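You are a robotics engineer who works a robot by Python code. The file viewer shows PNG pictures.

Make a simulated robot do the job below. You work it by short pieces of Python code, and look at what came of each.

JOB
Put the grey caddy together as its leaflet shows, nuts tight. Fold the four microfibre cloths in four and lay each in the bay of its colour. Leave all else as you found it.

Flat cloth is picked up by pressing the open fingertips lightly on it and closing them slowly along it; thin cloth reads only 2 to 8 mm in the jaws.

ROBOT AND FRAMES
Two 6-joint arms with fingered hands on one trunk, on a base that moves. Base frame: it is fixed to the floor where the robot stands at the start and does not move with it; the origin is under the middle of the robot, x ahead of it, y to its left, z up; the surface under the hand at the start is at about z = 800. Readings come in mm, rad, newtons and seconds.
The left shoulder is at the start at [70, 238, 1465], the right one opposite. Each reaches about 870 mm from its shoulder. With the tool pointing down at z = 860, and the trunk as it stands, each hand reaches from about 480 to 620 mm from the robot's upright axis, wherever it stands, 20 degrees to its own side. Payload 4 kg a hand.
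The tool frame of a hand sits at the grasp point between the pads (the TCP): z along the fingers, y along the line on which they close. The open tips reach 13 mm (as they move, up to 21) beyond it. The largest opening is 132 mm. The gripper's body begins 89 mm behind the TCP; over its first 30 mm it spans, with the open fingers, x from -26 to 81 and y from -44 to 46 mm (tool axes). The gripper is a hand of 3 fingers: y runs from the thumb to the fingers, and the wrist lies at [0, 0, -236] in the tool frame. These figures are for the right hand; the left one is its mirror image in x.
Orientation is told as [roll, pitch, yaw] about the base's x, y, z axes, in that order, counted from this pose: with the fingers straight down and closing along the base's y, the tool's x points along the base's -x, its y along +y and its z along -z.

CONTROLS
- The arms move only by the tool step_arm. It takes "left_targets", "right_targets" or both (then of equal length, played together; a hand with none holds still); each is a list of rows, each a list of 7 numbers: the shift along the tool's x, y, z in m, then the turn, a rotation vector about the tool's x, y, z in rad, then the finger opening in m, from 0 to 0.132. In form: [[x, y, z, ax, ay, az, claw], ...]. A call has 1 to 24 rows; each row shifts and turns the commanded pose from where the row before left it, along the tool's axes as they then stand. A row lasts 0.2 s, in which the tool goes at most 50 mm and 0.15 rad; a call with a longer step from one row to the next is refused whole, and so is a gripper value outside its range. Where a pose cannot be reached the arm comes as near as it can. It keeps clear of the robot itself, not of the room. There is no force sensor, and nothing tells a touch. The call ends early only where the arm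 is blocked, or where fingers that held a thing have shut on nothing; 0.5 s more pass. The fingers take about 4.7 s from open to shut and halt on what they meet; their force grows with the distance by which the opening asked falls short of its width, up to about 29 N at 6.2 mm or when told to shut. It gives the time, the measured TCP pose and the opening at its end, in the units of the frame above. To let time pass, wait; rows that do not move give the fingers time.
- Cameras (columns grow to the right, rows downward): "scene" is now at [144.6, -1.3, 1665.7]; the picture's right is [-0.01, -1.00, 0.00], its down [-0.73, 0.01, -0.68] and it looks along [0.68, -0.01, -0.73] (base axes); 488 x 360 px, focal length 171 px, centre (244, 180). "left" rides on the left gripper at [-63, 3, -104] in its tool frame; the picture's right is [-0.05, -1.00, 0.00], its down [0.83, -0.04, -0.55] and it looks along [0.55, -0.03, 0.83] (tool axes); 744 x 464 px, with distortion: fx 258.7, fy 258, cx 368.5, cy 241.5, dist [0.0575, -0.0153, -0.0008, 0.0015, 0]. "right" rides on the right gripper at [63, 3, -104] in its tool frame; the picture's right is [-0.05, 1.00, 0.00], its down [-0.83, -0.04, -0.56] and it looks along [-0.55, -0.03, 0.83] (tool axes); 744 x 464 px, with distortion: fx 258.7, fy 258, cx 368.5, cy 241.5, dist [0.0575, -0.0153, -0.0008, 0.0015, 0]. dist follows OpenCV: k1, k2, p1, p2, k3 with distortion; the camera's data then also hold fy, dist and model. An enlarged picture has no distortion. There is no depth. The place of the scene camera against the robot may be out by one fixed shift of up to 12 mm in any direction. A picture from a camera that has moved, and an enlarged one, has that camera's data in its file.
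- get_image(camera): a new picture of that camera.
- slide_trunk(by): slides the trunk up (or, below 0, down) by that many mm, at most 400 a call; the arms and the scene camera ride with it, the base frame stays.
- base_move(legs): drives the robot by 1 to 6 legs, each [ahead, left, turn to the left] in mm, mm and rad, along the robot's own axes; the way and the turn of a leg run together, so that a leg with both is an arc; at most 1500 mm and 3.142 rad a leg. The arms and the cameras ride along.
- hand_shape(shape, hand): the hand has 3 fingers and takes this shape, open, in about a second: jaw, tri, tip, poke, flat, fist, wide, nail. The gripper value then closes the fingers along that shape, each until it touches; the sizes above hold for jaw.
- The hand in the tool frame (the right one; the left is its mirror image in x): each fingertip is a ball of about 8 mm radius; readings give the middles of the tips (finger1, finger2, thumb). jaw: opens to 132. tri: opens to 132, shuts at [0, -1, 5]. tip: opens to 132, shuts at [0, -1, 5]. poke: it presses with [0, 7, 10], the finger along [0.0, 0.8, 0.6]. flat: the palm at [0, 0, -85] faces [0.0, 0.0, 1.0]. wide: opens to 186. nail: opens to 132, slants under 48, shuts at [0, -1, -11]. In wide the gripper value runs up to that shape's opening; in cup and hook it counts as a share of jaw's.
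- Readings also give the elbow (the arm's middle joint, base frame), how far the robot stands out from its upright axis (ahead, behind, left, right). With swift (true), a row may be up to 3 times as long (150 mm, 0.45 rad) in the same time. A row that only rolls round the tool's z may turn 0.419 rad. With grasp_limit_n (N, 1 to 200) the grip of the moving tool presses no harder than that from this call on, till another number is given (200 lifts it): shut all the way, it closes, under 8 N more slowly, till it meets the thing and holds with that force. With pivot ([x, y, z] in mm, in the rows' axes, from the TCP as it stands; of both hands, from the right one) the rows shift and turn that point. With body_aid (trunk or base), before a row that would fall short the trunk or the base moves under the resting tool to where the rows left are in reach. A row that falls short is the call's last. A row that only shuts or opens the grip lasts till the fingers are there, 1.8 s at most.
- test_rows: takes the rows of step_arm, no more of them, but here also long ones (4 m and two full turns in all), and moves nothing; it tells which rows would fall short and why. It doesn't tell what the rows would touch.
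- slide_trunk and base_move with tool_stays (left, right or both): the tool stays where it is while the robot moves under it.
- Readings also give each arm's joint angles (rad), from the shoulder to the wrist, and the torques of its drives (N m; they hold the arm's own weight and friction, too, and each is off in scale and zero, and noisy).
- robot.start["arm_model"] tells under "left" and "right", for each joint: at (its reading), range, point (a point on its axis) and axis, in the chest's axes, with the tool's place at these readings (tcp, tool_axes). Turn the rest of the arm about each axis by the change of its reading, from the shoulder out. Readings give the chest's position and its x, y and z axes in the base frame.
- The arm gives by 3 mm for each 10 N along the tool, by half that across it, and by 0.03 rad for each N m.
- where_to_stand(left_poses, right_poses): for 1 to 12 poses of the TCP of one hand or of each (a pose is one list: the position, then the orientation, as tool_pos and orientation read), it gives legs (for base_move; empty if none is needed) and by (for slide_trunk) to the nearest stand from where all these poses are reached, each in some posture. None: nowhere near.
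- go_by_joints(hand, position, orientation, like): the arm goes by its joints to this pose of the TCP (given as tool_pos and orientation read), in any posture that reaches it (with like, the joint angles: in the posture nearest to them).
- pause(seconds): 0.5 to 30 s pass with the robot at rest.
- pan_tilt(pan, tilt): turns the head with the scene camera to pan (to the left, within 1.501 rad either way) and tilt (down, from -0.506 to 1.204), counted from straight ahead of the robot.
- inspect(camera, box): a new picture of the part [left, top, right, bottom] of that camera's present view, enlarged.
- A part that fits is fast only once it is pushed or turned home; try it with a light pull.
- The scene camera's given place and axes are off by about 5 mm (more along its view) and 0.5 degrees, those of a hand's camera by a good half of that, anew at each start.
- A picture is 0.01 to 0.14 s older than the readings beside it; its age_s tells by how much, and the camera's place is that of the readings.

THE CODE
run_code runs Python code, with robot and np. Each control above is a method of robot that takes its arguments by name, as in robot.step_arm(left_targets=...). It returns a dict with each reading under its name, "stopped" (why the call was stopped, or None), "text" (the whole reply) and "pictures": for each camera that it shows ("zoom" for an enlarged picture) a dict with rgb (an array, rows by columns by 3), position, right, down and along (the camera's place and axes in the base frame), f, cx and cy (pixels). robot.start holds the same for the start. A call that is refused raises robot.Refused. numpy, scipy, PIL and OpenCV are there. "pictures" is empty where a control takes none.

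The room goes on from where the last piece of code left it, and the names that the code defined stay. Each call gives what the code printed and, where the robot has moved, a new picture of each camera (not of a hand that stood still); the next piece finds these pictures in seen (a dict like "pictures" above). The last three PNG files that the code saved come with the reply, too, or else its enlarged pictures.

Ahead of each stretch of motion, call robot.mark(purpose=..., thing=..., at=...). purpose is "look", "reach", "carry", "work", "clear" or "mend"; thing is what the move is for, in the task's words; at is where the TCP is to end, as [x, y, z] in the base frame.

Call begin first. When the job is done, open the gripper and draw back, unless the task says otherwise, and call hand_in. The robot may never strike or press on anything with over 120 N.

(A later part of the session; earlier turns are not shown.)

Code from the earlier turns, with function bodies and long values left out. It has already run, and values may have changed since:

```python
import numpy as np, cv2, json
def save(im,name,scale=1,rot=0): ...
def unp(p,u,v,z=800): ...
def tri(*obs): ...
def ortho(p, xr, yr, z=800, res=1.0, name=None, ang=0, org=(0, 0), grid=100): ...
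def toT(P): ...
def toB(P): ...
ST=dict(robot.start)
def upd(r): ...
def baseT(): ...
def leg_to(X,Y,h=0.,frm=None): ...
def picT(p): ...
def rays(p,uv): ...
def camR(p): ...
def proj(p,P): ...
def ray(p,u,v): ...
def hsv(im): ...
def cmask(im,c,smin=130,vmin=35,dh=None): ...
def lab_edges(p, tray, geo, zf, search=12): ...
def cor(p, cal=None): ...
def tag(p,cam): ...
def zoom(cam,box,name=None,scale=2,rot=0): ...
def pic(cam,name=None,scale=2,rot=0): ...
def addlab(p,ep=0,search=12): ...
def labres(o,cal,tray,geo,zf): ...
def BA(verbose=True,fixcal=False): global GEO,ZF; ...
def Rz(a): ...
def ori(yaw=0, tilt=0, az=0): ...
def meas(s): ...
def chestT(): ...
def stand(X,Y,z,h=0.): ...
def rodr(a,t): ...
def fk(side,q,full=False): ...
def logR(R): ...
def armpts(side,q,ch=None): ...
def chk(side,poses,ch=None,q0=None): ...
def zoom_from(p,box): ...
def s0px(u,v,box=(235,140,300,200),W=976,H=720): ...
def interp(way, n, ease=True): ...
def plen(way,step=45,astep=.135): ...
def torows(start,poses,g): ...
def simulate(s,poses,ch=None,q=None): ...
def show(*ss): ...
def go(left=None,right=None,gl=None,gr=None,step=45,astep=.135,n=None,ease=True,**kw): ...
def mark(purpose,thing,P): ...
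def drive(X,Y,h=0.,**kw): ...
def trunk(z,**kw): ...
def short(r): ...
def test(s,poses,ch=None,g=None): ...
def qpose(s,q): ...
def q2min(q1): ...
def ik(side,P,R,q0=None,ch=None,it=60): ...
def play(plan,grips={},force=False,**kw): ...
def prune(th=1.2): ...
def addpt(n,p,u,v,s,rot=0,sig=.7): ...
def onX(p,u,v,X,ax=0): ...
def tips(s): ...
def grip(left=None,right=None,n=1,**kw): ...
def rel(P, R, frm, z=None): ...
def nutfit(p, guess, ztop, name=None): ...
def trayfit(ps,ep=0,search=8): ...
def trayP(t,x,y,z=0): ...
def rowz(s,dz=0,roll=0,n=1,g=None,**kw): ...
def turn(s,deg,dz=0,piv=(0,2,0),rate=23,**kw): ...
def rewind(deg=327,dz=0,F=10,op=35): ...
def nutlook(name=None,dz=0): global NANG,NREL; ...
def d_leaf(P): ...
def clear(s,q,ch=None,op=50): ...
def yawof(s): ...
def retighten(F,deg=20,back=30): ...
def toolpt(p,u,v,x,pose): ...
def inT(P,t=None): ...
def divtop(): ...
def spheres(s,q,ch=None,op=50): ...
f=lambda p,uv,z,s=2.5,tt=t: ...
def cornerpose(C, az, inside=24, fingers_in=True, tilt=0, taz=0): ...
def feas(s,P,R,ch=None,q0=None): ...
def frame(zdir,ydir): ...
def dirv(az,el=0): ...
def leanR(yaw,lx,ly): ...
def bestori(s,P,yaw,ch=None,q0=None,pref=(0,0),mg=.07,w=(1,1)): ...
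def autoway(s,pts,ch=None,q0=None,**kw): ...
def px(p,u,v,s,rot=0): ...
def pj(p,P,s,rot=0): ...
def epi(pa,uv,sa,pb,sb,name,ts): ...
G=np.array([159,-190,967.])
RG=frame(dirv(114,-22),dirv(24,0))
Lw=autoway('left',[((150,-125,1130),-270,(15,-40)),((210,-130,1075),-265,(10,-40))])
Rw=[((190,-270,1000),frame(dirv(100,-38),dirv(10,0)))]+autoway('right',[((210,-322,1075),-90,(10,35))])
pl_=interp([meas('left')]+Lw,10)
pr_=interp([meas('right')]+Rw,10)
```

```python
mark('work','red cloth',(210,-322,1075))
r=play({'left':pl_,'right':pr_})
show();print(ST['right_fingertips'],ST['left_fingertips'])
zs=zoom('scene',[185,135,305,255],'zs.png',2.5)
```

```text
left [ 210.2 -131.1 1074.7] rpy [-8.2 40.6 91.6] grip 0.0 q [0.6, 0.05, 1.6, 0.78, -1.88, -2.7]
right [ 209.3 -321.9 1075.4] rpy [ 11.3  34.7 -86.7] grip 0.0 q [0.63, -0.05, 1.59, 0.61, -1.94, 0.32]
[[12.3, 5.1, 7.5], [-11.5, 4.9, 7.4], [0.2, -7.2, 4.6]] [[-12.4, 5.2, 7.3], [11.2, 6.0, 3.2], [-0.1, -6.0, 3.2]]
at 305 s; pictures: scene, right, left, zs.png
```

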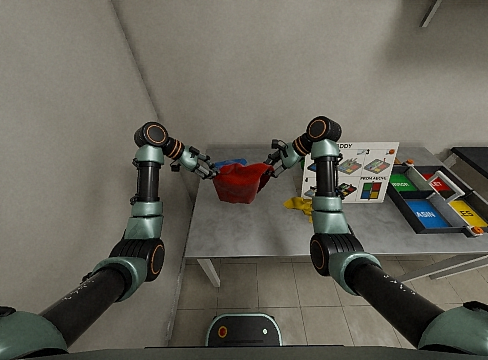

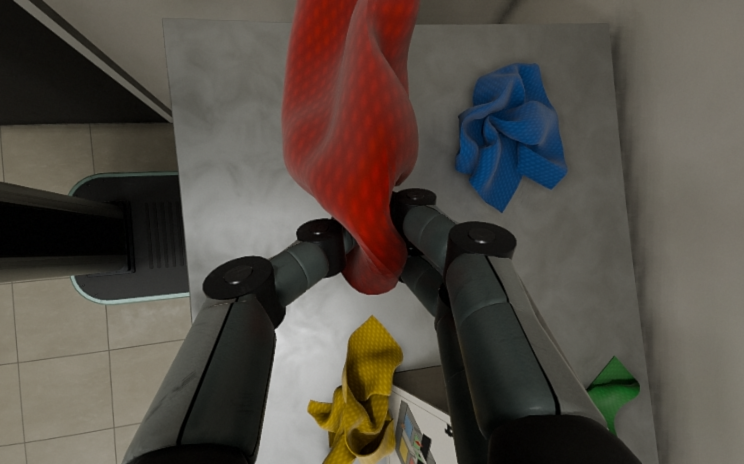

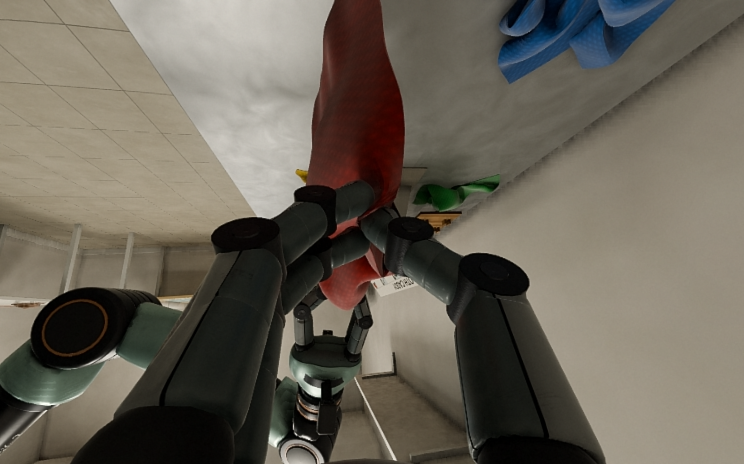

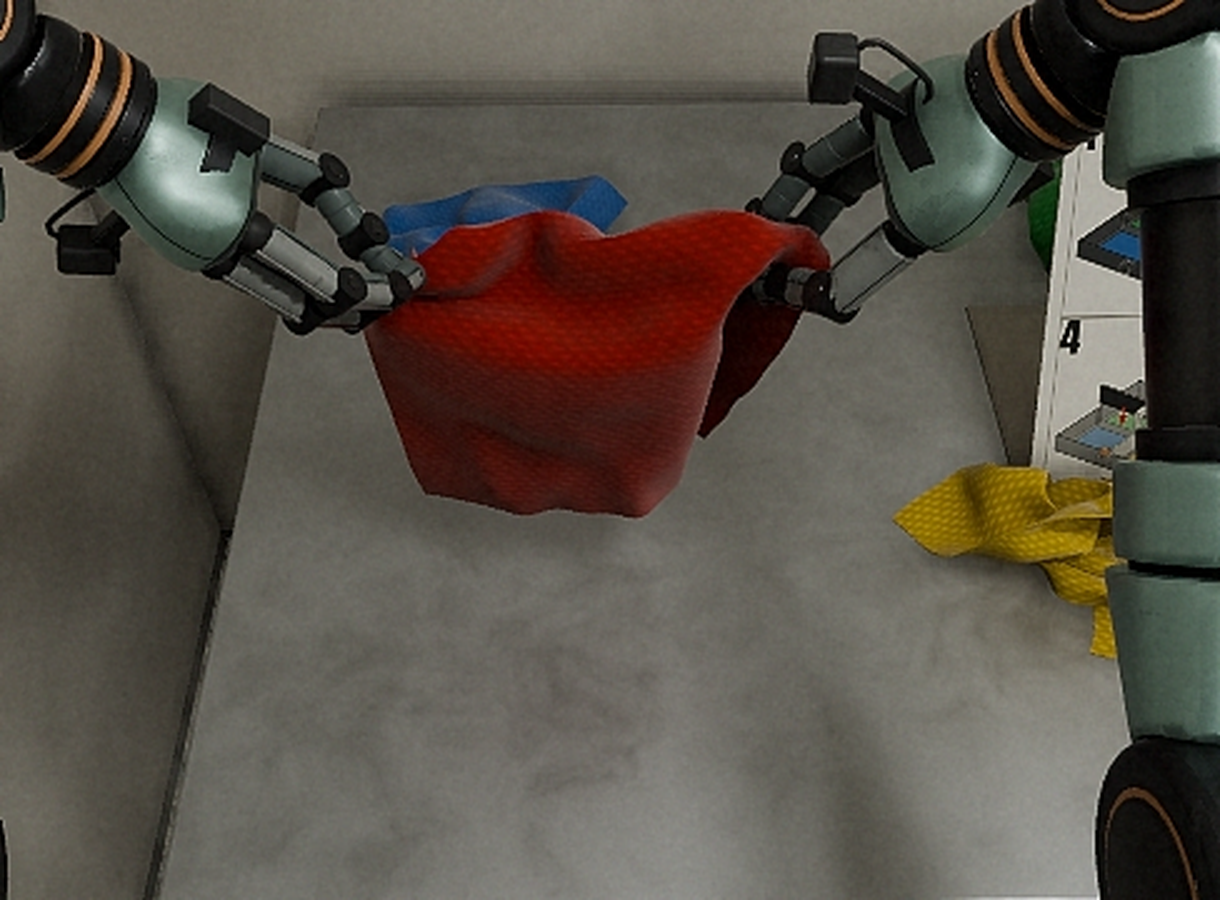

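```python
zs=zoom('scene',[200,150,290,220],'zs.png',2.5);zr=zoom('right',[220,0,520,300],'zr.png',1.6);zl=zoom('left',[220,0,520,330],'zl.png',1.6)
```

```text
at 306 s; pictures: zs.png, zr.png, zl.png
```

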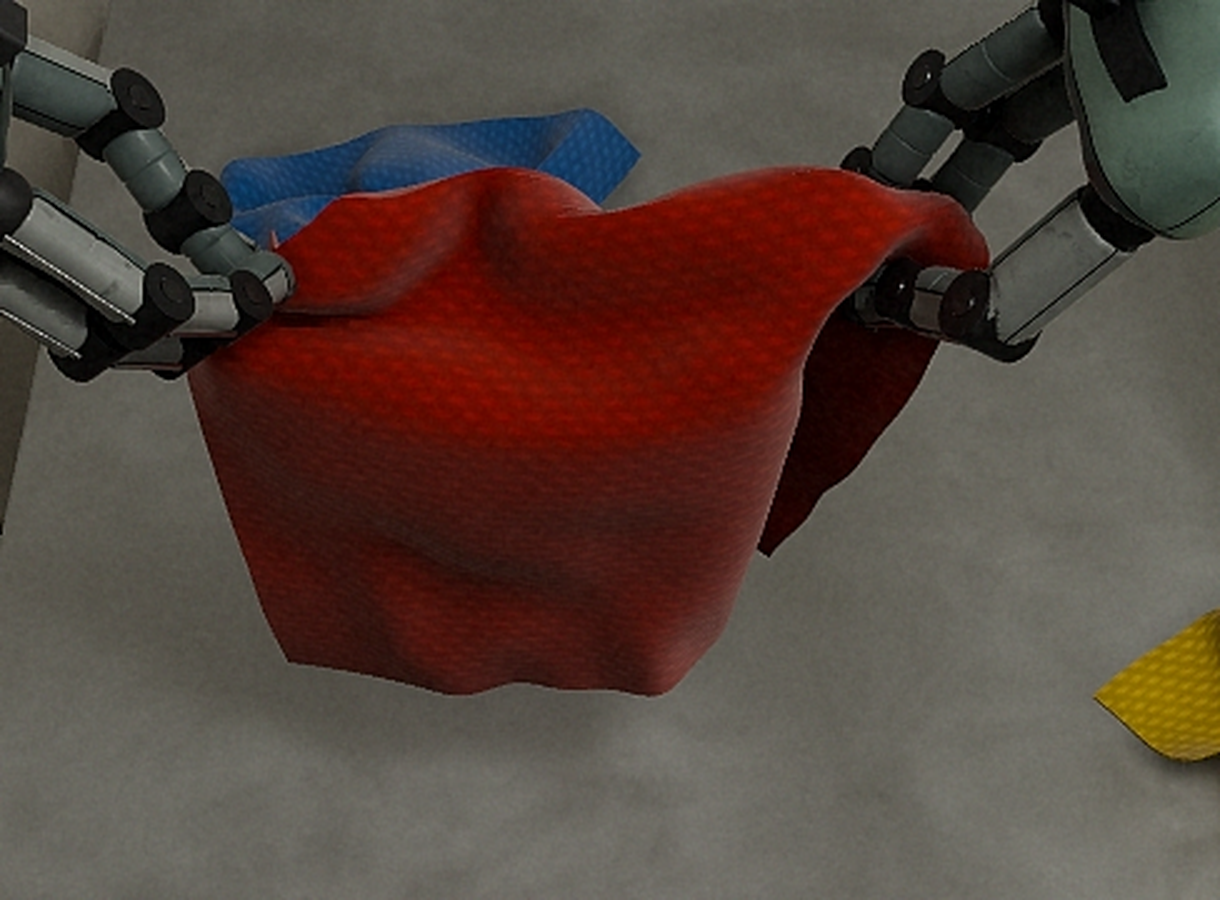

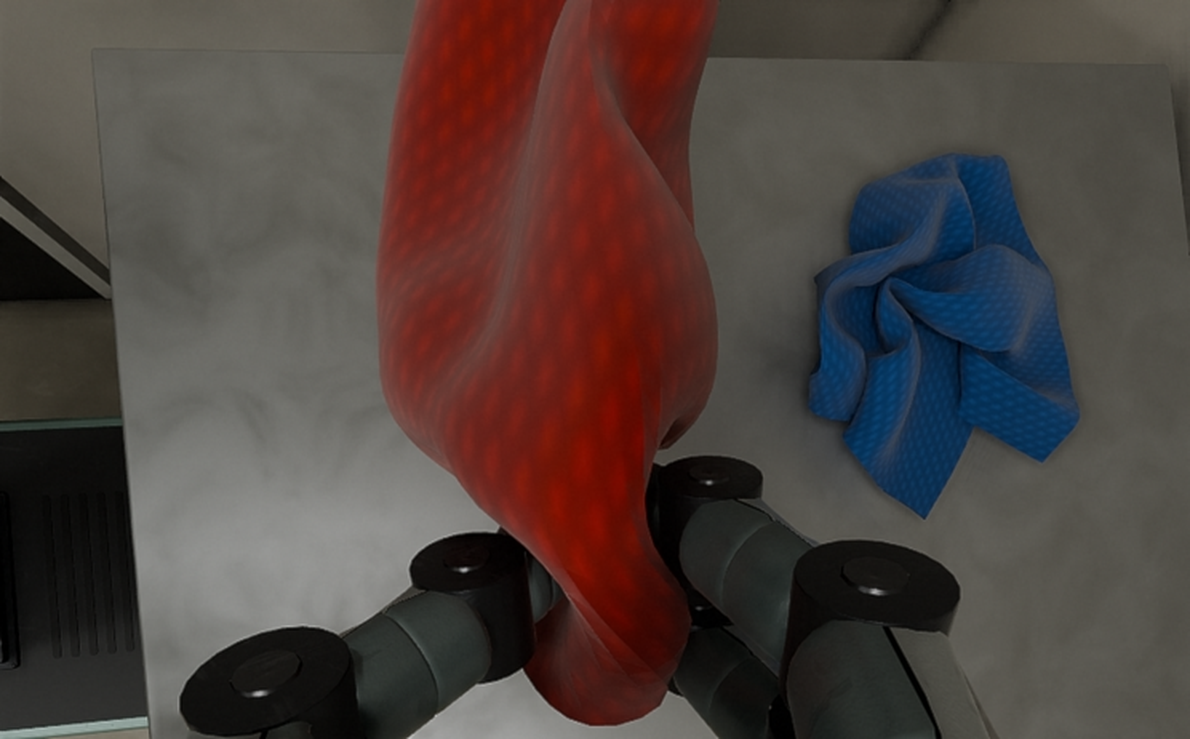

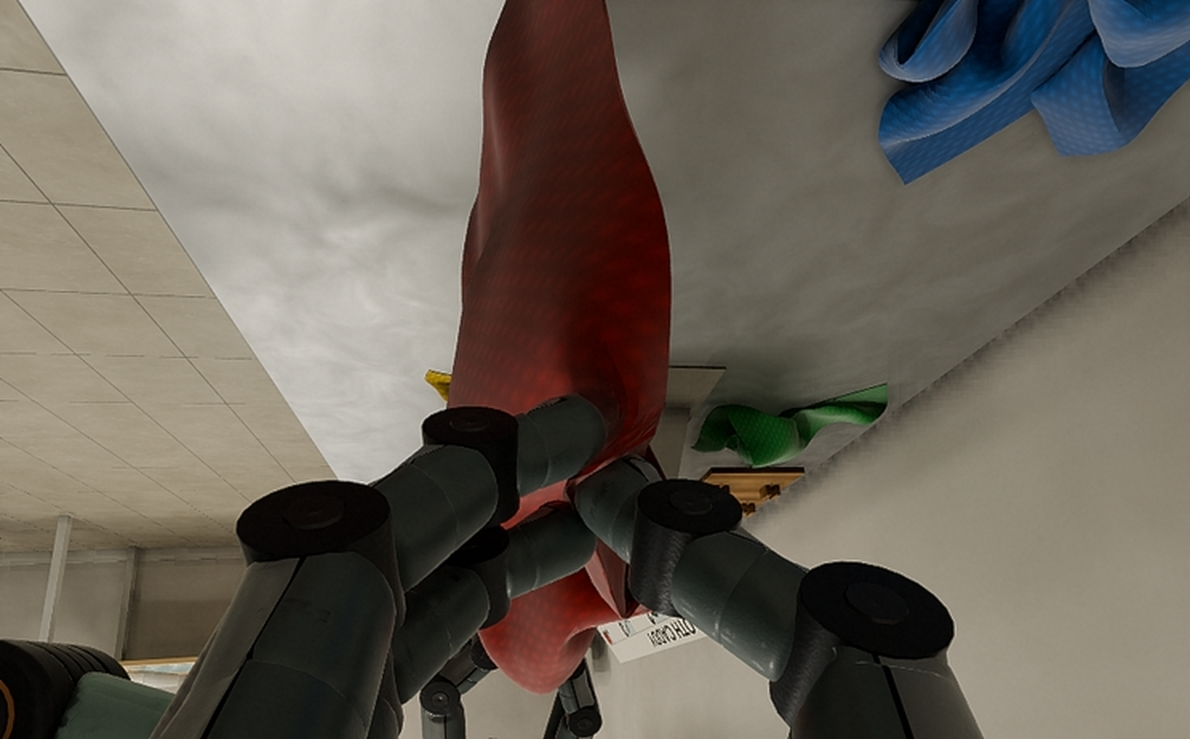

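```python
for bx,cz in ((-383,1340),(-320,1340),(-300,1340),(-320,1300)):
    ch=stand(bx+3,-229,cz,-.013);print(bx,cz)
    try:
        autoway('left',[((60,-125,1050),-265,(10,-40)),((60,-125,1010),-265,(10,-40)),((170,-125,910),-250,(5,-30)),((280,-125,838),-235,(5,-20))],ch)
        autoway('right',[((60,-330,1050),-90,(10,35)),((60,-330,1010),-90,(10,35)),((170,-330,910),-90,(5,35)),((280,-330,845),-90,(5,35)),((280,-370,815),45),((310,-370,815),45)],ch)
    except Exception as e: print(e)
for u,v,n in ((290,660,'C'),(660,695,'bf'),(767,555,'B')):
    o,d=ray(*px(zs,u,v,2.5));print(n,[ (o+d*(X-o[0])/d[0]).round().tolist() for X in (190,210,230,250,270)])
```

```text
-383 1340
l [  60 -125 1050] -265 (np.float64(10.0), np.float64(-40.0)); l [  60 -125 1010] -265 (np.float64(10.0), np.float64(-40.0)); l [ 170 -125  910] -250 (np.float64(5.0), np.float64(-30.0)); l [ 280 -125  838] -235 (np.float64(10.0), np.float64(-20.0)); 
r [  60 -330 1050] -90 (np.float64(15.0), np.float64(40.0)); r [  60 -330 1010] -90 (np.float64(10.0), np.float64(40.0)); r [ 170 -330  910] -90 (np.float64(5.0), np.float64(35.0)); r [ 280 -330  845] -90 (np.float64(10.0), np.float64(30.0)); r [ 280 -370  815] 45 (np.float64(15.0), np.float64(0.0)); r [ 310 -370  815] 45 (np.float64(20.0), np.float64(5.0)); 
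-320 1340
l [  60 -125 1050] -265 (np.float64(10.0), np.float64(-40.0)); l [  60 -125 1010] -265 (np.float64(10.0), np.float64(-40.0)); l [ 170 -125  910] -250 (np.float64(5.0), np.float64(-30.0)); l [ 280 -125  838] -235 (np.float64(5.0), np.float64(-20.0)); 
r [  60 -330 1050] -90 (np.float64(15.0), np.float64(40.0)); r [  60 -330 1010] -90 (np.float64(10.0), np.float64(40.0)); r [ 170 -330  910] -90 (np.float64(5.0), np.float64(35.0)); r [ 280 -330  845] -90 (np.float64(5.0), np.float64(35.0)); r [ 280 -370  815] 45 (np.float64(0.0), np.float64(0.0)); r [ 310 -370  815] 45 (np.float64(5.0), np.float64(0.0)); 
-300 1340
l [  60 -125 1050] -265 (np.float64(10.0), np.float64(-40.0)); l [  60 -125 1010] -265 (np.float64(10.0), np.float64(-40.0)); l [ 170 -125  910] -250 (np.float64(5.0), np.float64(-30.0)); l [ 280 -125  838] -235 (np.float64(5.0), np.float64(-20.0)); 
r [  60 -330 1050] -90 (np.float64(10.0), np.float64(45.0)); r [  60 -330 1010] -90 (np.float64(10.0), np.float64(40.0)); r [ 170 -330  910] -90 (np.float64(5.0), np.float64(35.0)); r [ 280 -330  845] -90 (np.float64(5.0), np.float64(35.0)); r [ 280 -370  815] 45 (np.float64(-5.0), np.float64(0.0)); r [ 310 -370  815] 45 (np.float64(0.0), np.float64(0.0)); 
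-320 1300
l [  60 -125 1050] -265 (np.float64(10.0), np.float64(-45.0)); l [  60 -125 1010] -265 (np.float64(10.0), np.float64(-40.0)); l [ 170 -125  910] -250 (np.float64(5.0), np.float64(-30.0)); l [ 280 -125  838] -235 (np.float64(5.0), np.float64(-20.0)); 
r [  60 -330 1050] -90 (np.float64(10.0), np.float64(45.0)); r [  60 -330 1010] -90 (np.float64(15.0), np.float64(40.0)); r [ 170 -330  910] -90 (np.float64(5.0), np.float64(35.0)); r [ 280 -330  845] -90 (np.float64(5.0), np.float64(35.0)); r [ 280 -370  815] 45 (np.float64(-5.0), np.float64(0.0)); r [ 310 -370  815] 45 (np.float64(0.0), np.float64(0.0)); 
C [[190.0, -134.0, 909.0], [210.0, -129.0, 880.0], [230.0, -125.0, 851.0], [250.0, -120.0, 822.0], [270.0, -116.0, 793.0]]
bf [[190.0, -260.0, 884.0], [210.0, -261.0, 854.0], [230.0, -262.0, 824.0], [250.0, -264.0, 794.0], [270.0, -265.0, 764.0]]
B [[190.0, -292.0, 964.0], [210.0, -295.0, 938.0], [230.0, -298.0, 911.0], [250.0, -301.0, 885.0], [270.0, -304.0, 858.0]]
at 306 s; pictures: none, as the robot has not moved
```

```python
mark('work','red cloth',(300,-331,846))
drive(-308,-229,0.,tool_stays='both')
Lw=autoway('left',[((80,-127,1062),-265,(10,-40)),((72,-127,1020),-265,(10,-40)),((180,-127,918),-250,(5,-30)),((300,-127,838),-235,(5,-20))])
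Rw=autoway('right',[((80,-331,1062),-90,(10,40)),((72,-331,1020),-90,(10,40)),((180,-331,922),-90,(5,35)),((300,-331,846),-90,(5,35))])
def both(Lw,Rw,ns,**kw):
    a=[];b=[];l0=meas('left');r0=meas('right')
    for l,r_,n in zip(Lw,Rw,ns):
        a+=interp([l0,l],n,False);b+=interp([r0,r_],n,False);l0,r0=l,r_
    return {'left':a,'right':b}
r=play(both(Lw,Rw,[5,2,6,6]))
show()
zs=zoom('scene',[180,150,310,260],'zs.png',2.5)
```

```text
base [-342.203, -226.838, 0.001]
l [  80 -127 1062] -265 (np.float64(10.0), np.float64(-45.0)); l [  72 -127 1020] -265 (np.float64(10.0), np.float64(-40.0)); l [ 180 -127  918] -250 (np.float64(5.0), np.float64(-30.0)); l [ 300 -127  838] -235 (np.float64(5.0), np.float64(-20.0)); 
r [  80 -331 1062] -90 (np.float64(10.0), np.float64(45.0)); r [  72 -331 1020] -90 (np.float64(10.0), np.float64(40.0)); r [ 180 -331  922] -90 (np.float64(5.0), np.float64(35.0)); r [ 300 -331  846] -90 (np.float64(5.0), np.float64(35.0)); 
left [ 300.3 -127.7  837.9] rpy [  7.8  19.2 126.1] grip 0.0 q [0.73, -0.09, 0.74, 0.28, -1.37, -2.52]
right [ 302.2 -330.2  845.2] rpy [  5.7  35.1 -88.1] grip 0.0 q [0.78, -0.0, 0.59, 0.63, -1.32, -0.15]
at 314 s; pictures: scene, right, left, zs.png
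```

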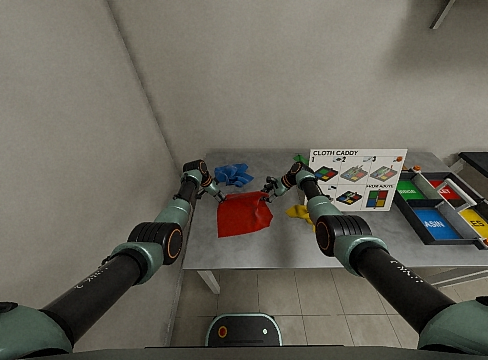

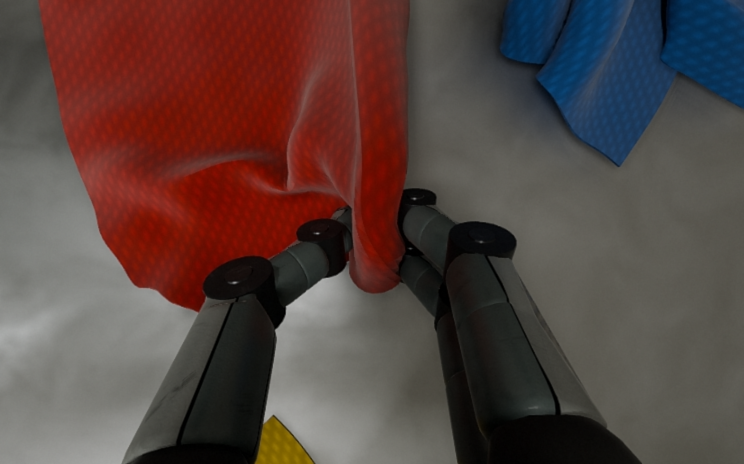

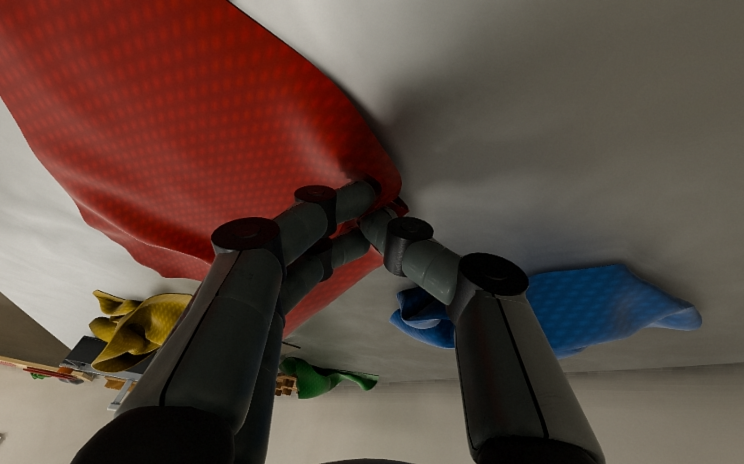

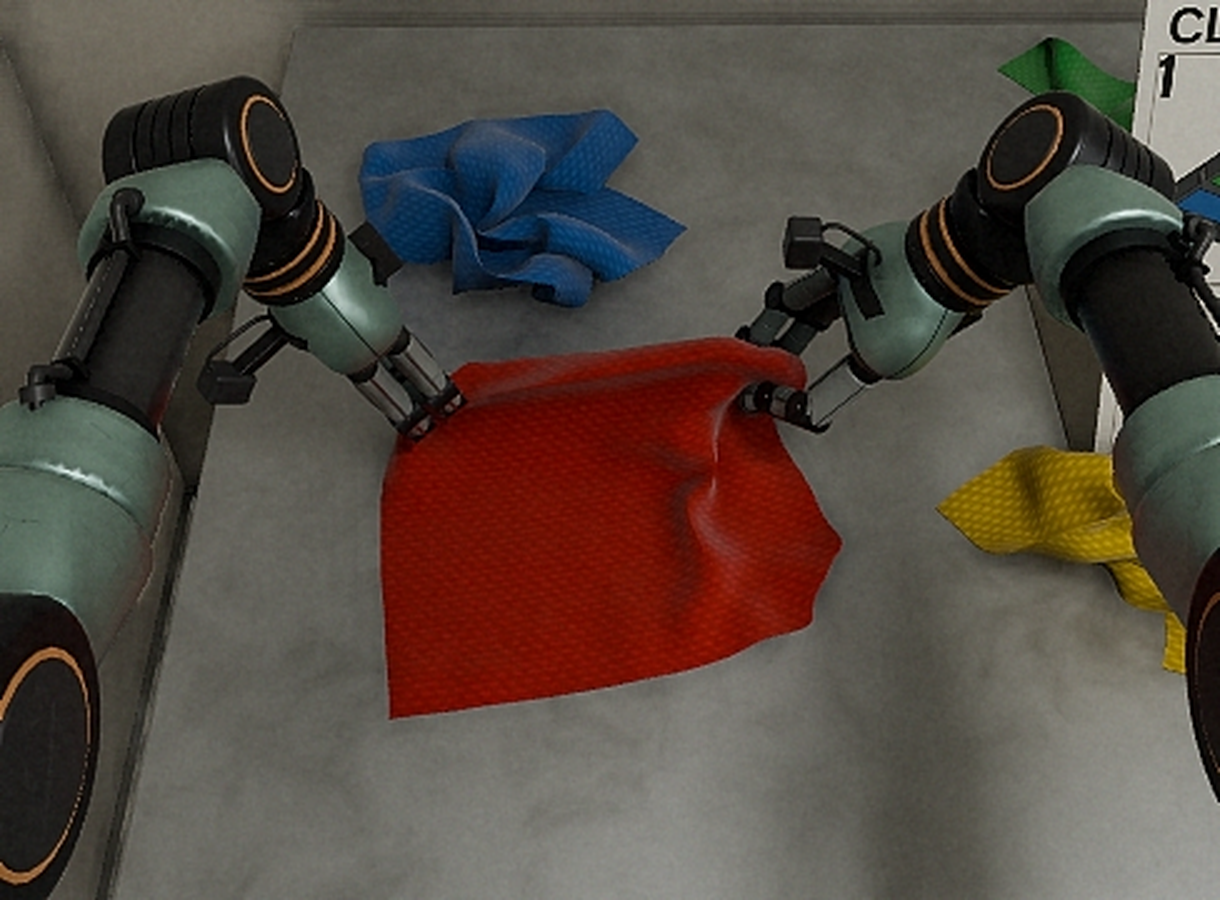

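```python
_=ortho(zs,(0,460),(-520,40),803,.6,'o.png',grid=50)
zr=zoom('right',[0,0,520,330],'zr.png',1.6);zl=zoom('left',[150,130,520,400],'zl.png',1.6)
print(r['stopped'])
```

```text
None
at 314 s; pictures: o.png, zr.png, zl.png
```

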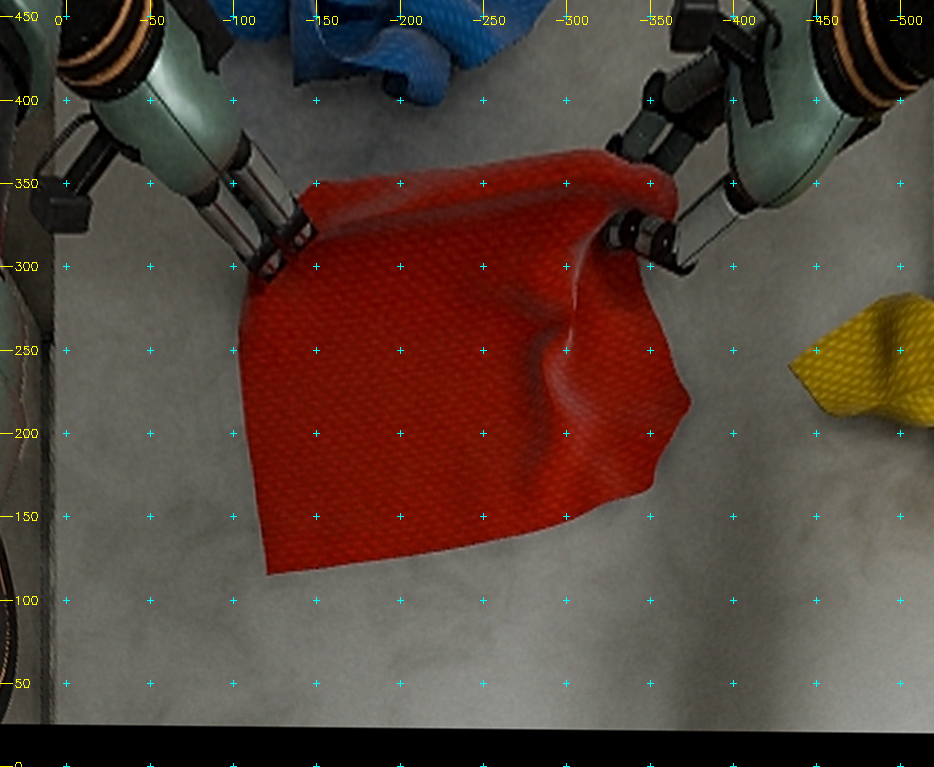

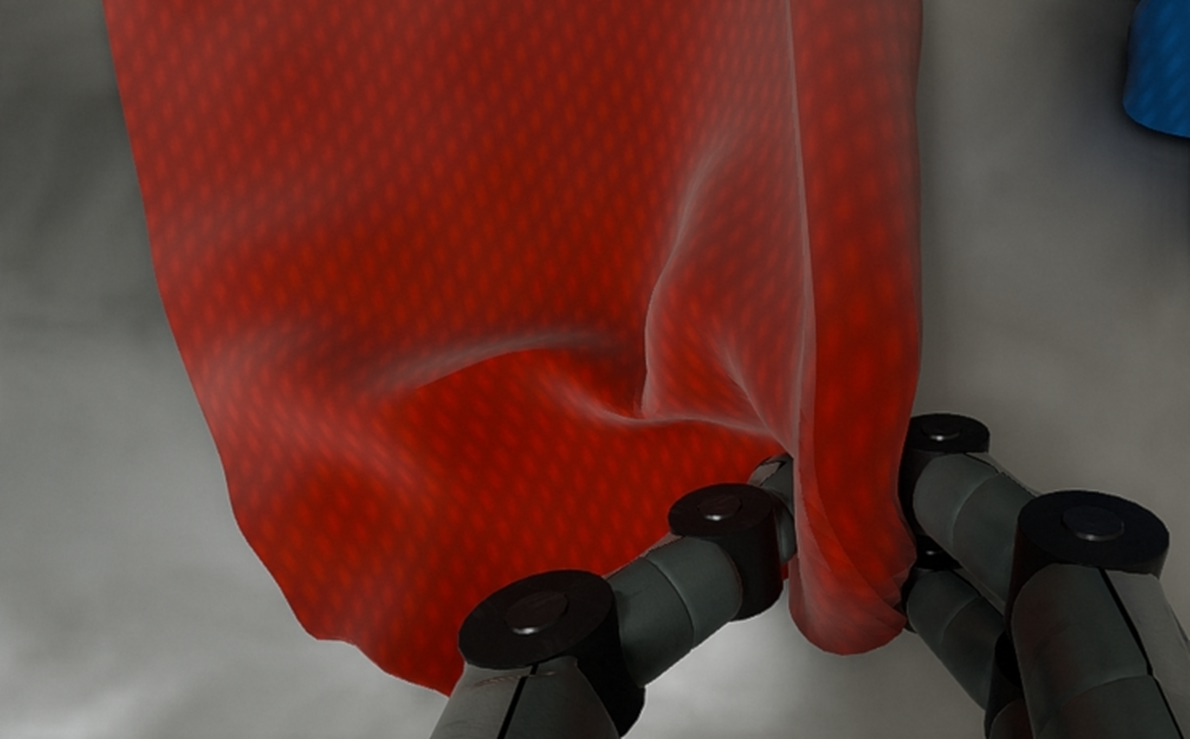

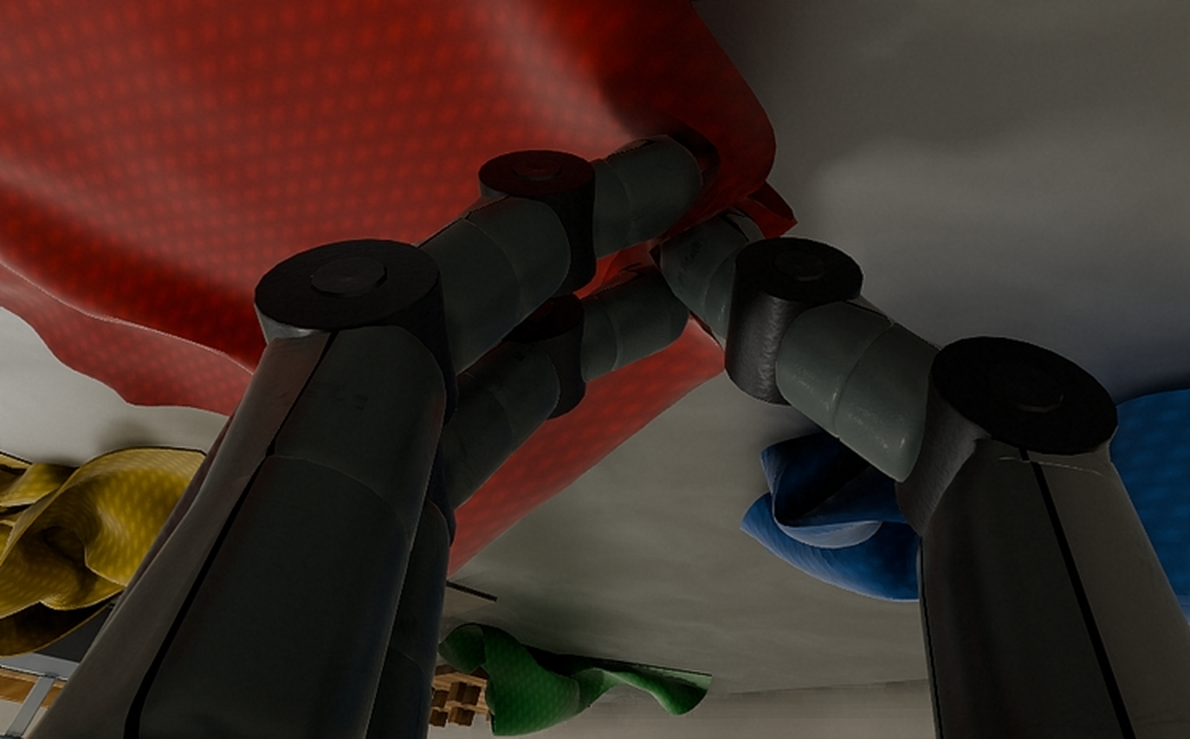

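```python
for u,v in ((450,575),(560,490),(660,410),(725,372),(795,222)):
    o,d=ray(*px(zl,u,v,1.6));print(u,v,[ (o+d*t).round().tolist() for t in (130,160,200,250,300,350,400)])
print(zl['position'],tips('left').round(),tips('right').round())
zl2=zoom('left',[240,270,380,390],'zl.png',1.6)
```

```text
450 575 [[293.0, -170.0, 884.0], [301.0, -198.0, 877.0], [313.0, -235.0, 868.0], [327.0, -282.0, 856.0], [341.0, -328.0, 845.0], [356.0, -375.0, 833.0], [370.0, -421.0, 822.0]]
560 490 [[304.0, -161.0, 867.0], [315.0, -186.0, 857.0], [330.0, -221.0, 843.0], [348.0, -264.0, 825.0], [367.0, -306.0, 807.0], [385.0, -349.0, 789.0], [404.0, -392.0, 771.0]]
660 410 [[313.0, -148.0, 852.0], [326.0, -171.0, 838.0], [344.0, -201.0, 819.0], [366.0, -239.0, 795.0], [389.0, -277.0, 771.0], [411.0, -315.0, 748.0], [433.0, -353.0, 724.0]]
725 372 [[320.0, -139.0, 845.0], [334.0, -159.0, 829.0], [354.0, -187.0, 807.0], [379.0, -221.0, 781.0], [404.0, -256.0, 754.0], [428.0, -290.0, 728.0], [453.0, -325.0, 701.0]]
795 222 [[317.0, -119.0, 823.0], [331.0, -135.0, 802.0], [350.0, -157.0, 774.0], [373.0, -183.0, 739.0], [397.0, -210.0, 704.0], [420.0, -237.0, 669.0], [444.0, -264.0, 634.0]]
[255.4 -49.  913.5] [[ 290. -124.  829.]
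 [ 302. -141.  839.]
 [ 306. -126.  834.]] [[ 308. -316.  847.]
 [ 308. -335.  833.]
 [ 295. -327.  841.]]
at 314 s; pictures: zl.png
```

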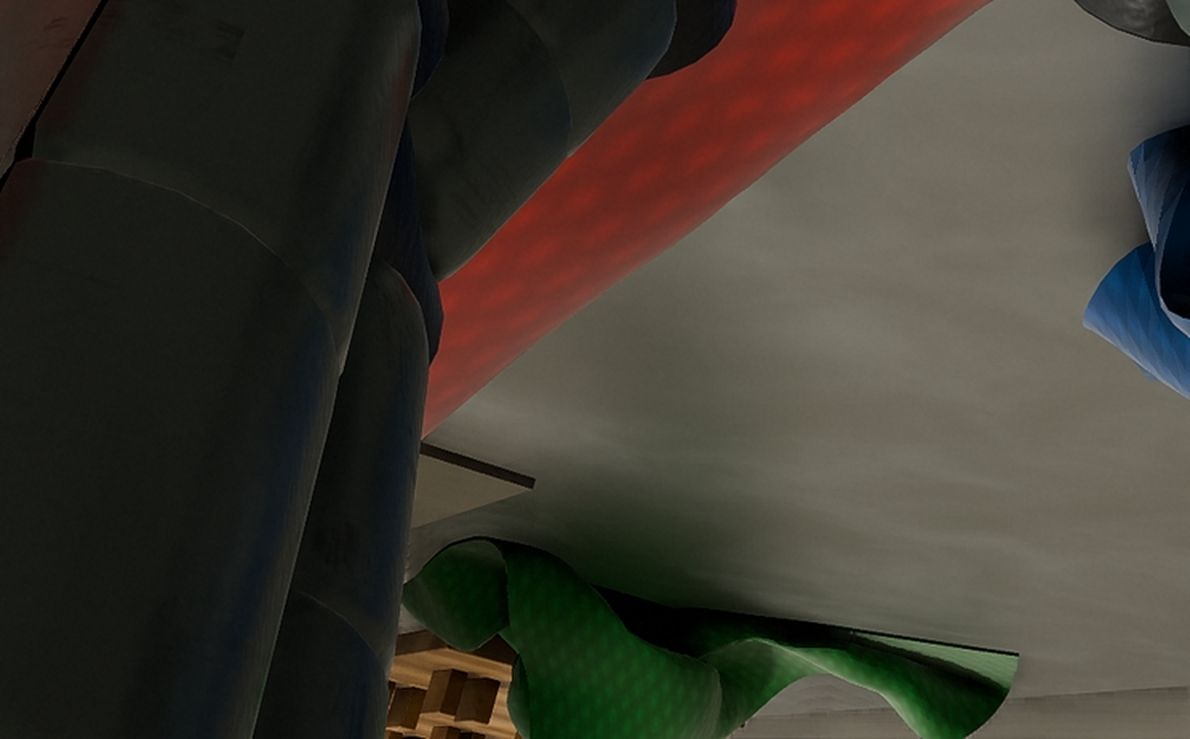

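```python
mark('mend','red cloth',(268,-328,842))
Rw=[((298,-326,885),leanR(-90,25,32)),((268,-328,842),leanR(-90,45,25))]
r=go(right=Rw,n=8)
show()
zs=zoom('scene',[200,160,300,250],'zs.png',2.5);zl2=zoom('left',[150,130,520,400],'zl.png',1.6)
```

```text
left [ 300.1 -127.5  837.8] rpy [  7.8  19.2 126.1] grip 0.0 q [0.73, -0.09, 0.73, 0.28, -1.36, -2.52]
right [ 267.8 -328.1  842.8] rpy [ 47.8  22.1 -79.9] grip 0.0 q [0.09, -0.13, 1.46, 0.42, -0.79, -0.23]
at 316 s; pictures: scene, right, zs.png, zl.png
```

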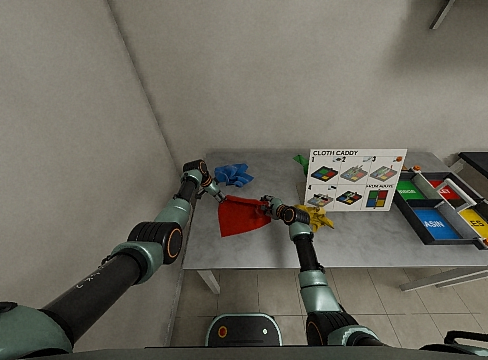

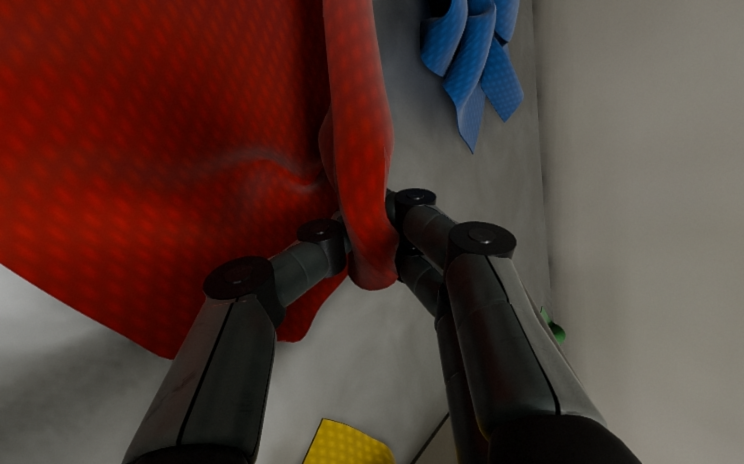

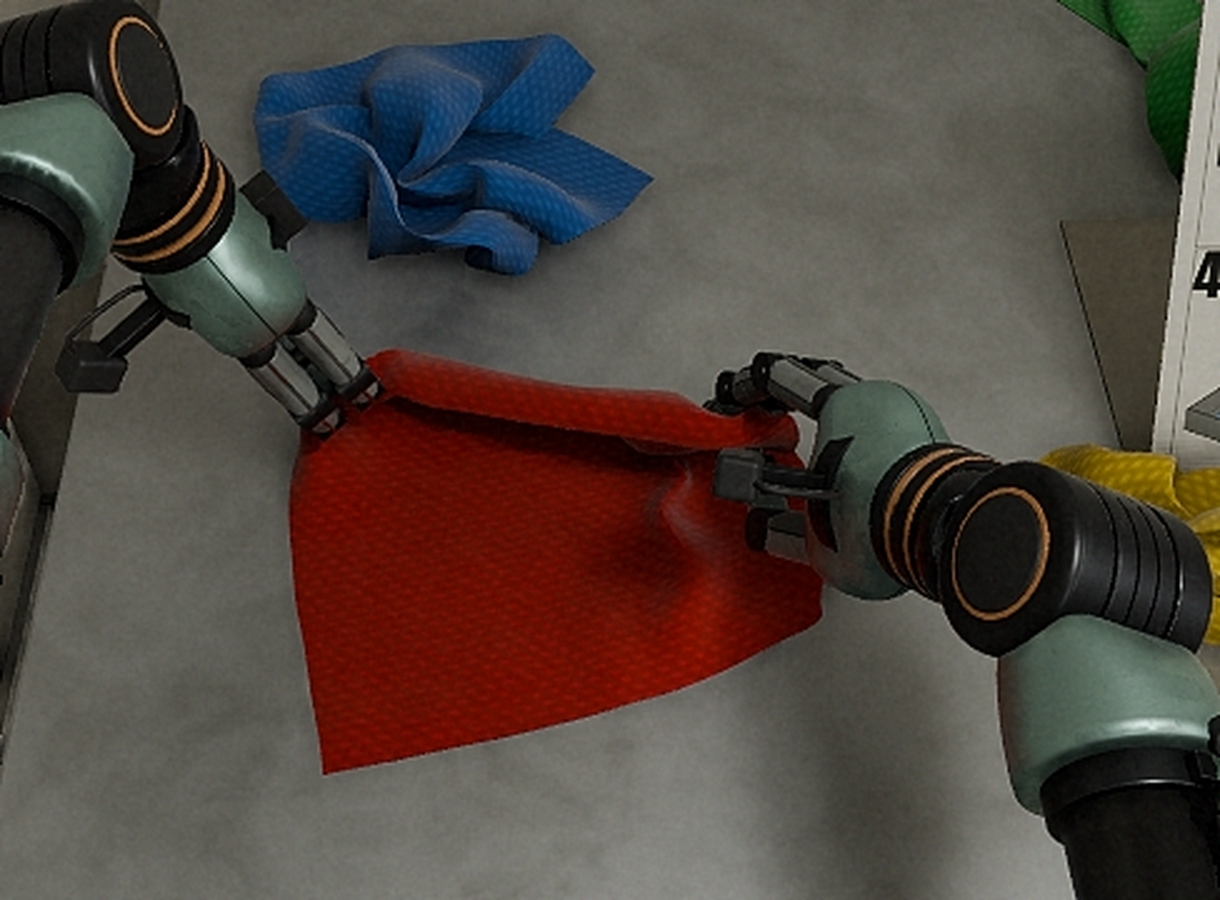

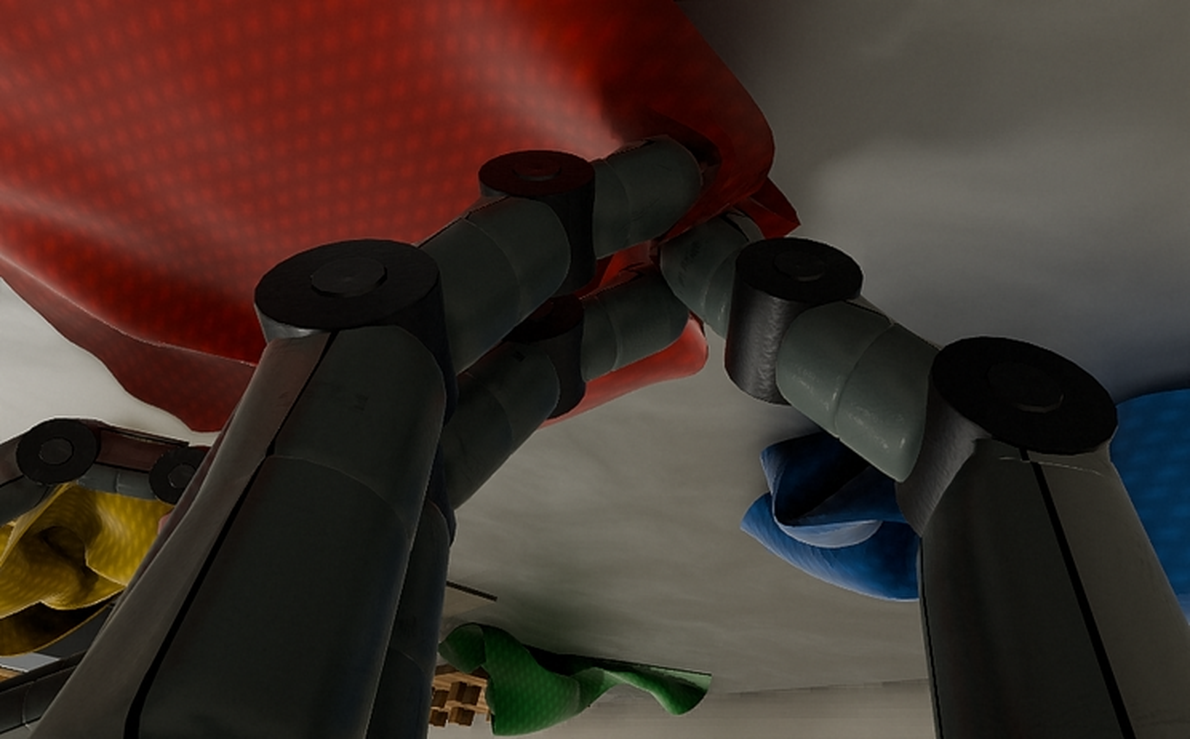

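```python
mark('clear','red cloth',(270,-390,930))
grip(right=36)
P,R=meas('right')
r=go(right=[(P-R[:,2]*35+[0,-15,15],R),((265,-385,930),leanR(-60,15,15))],gr=44,n=6)
show()
zs=zoom('scene',[200,160,300,250],'zs.png',2.5)
```

```text
left [ 300.5 -127.6  837.7] rpy [  7.8  19.2 126.1] grip 0.0 q [0.73, -0.09, 0.74, 0.28, -1.36, -2.52]
right [ 264.6 -385.6  930.3] rpy [ 20.6   5.4 -59.2] grip 42.8 q [0.44, -0.06, 1.5, 0.2, -1.67, -0.46]
at 319 s; pictures: scene, right, zs.png
```

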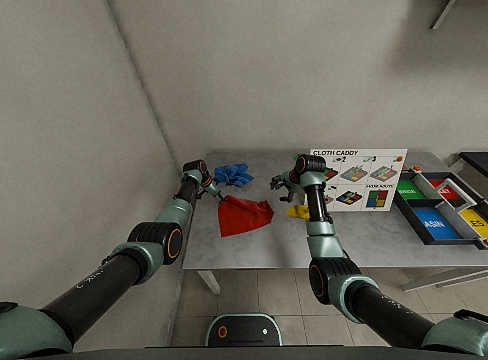

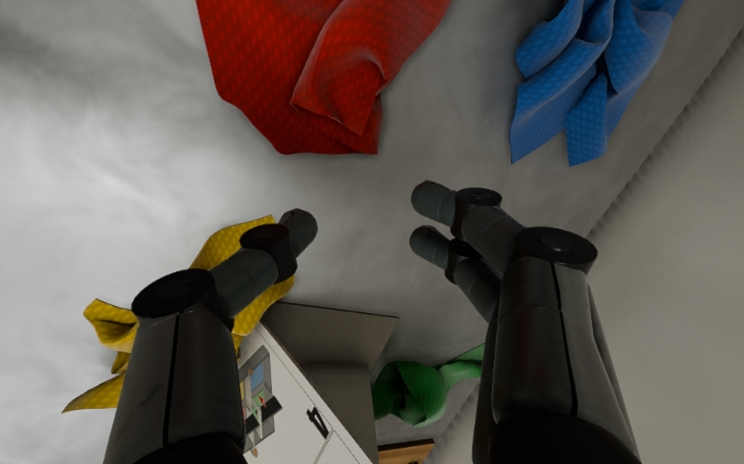

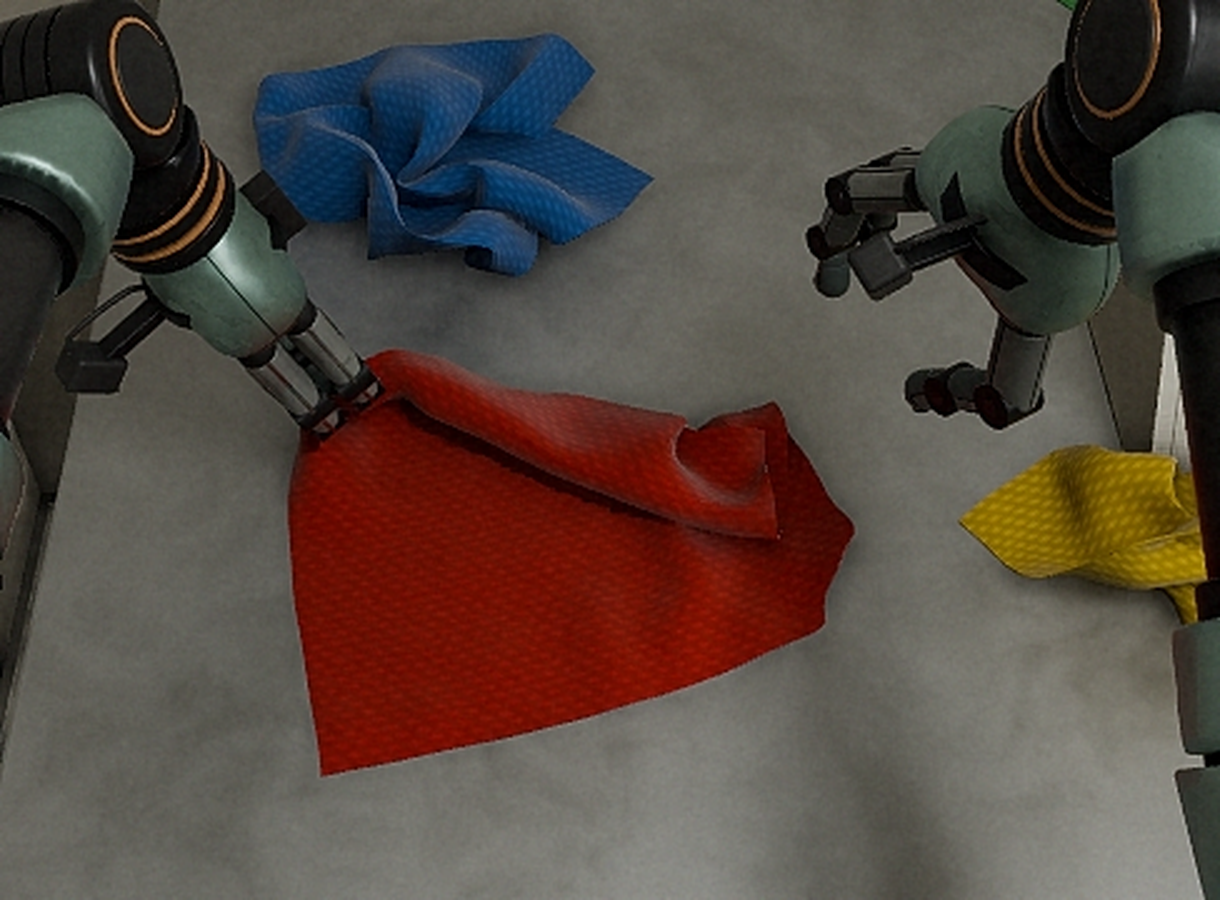

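```python
zr=zoom('right',[220,0,480,180],'zr.png',1.6);zs=zoom('scene',[245,188,285,225],'zs.png',2.5)
zs0=zoom('scene',[200,160,300,250]);_=ortho(zs0,(60,400),(-460,-40),803,.45,'o.png',grid=50)
```

```text
at 319 s; pictures: zr.png, zs.png, o.png
```

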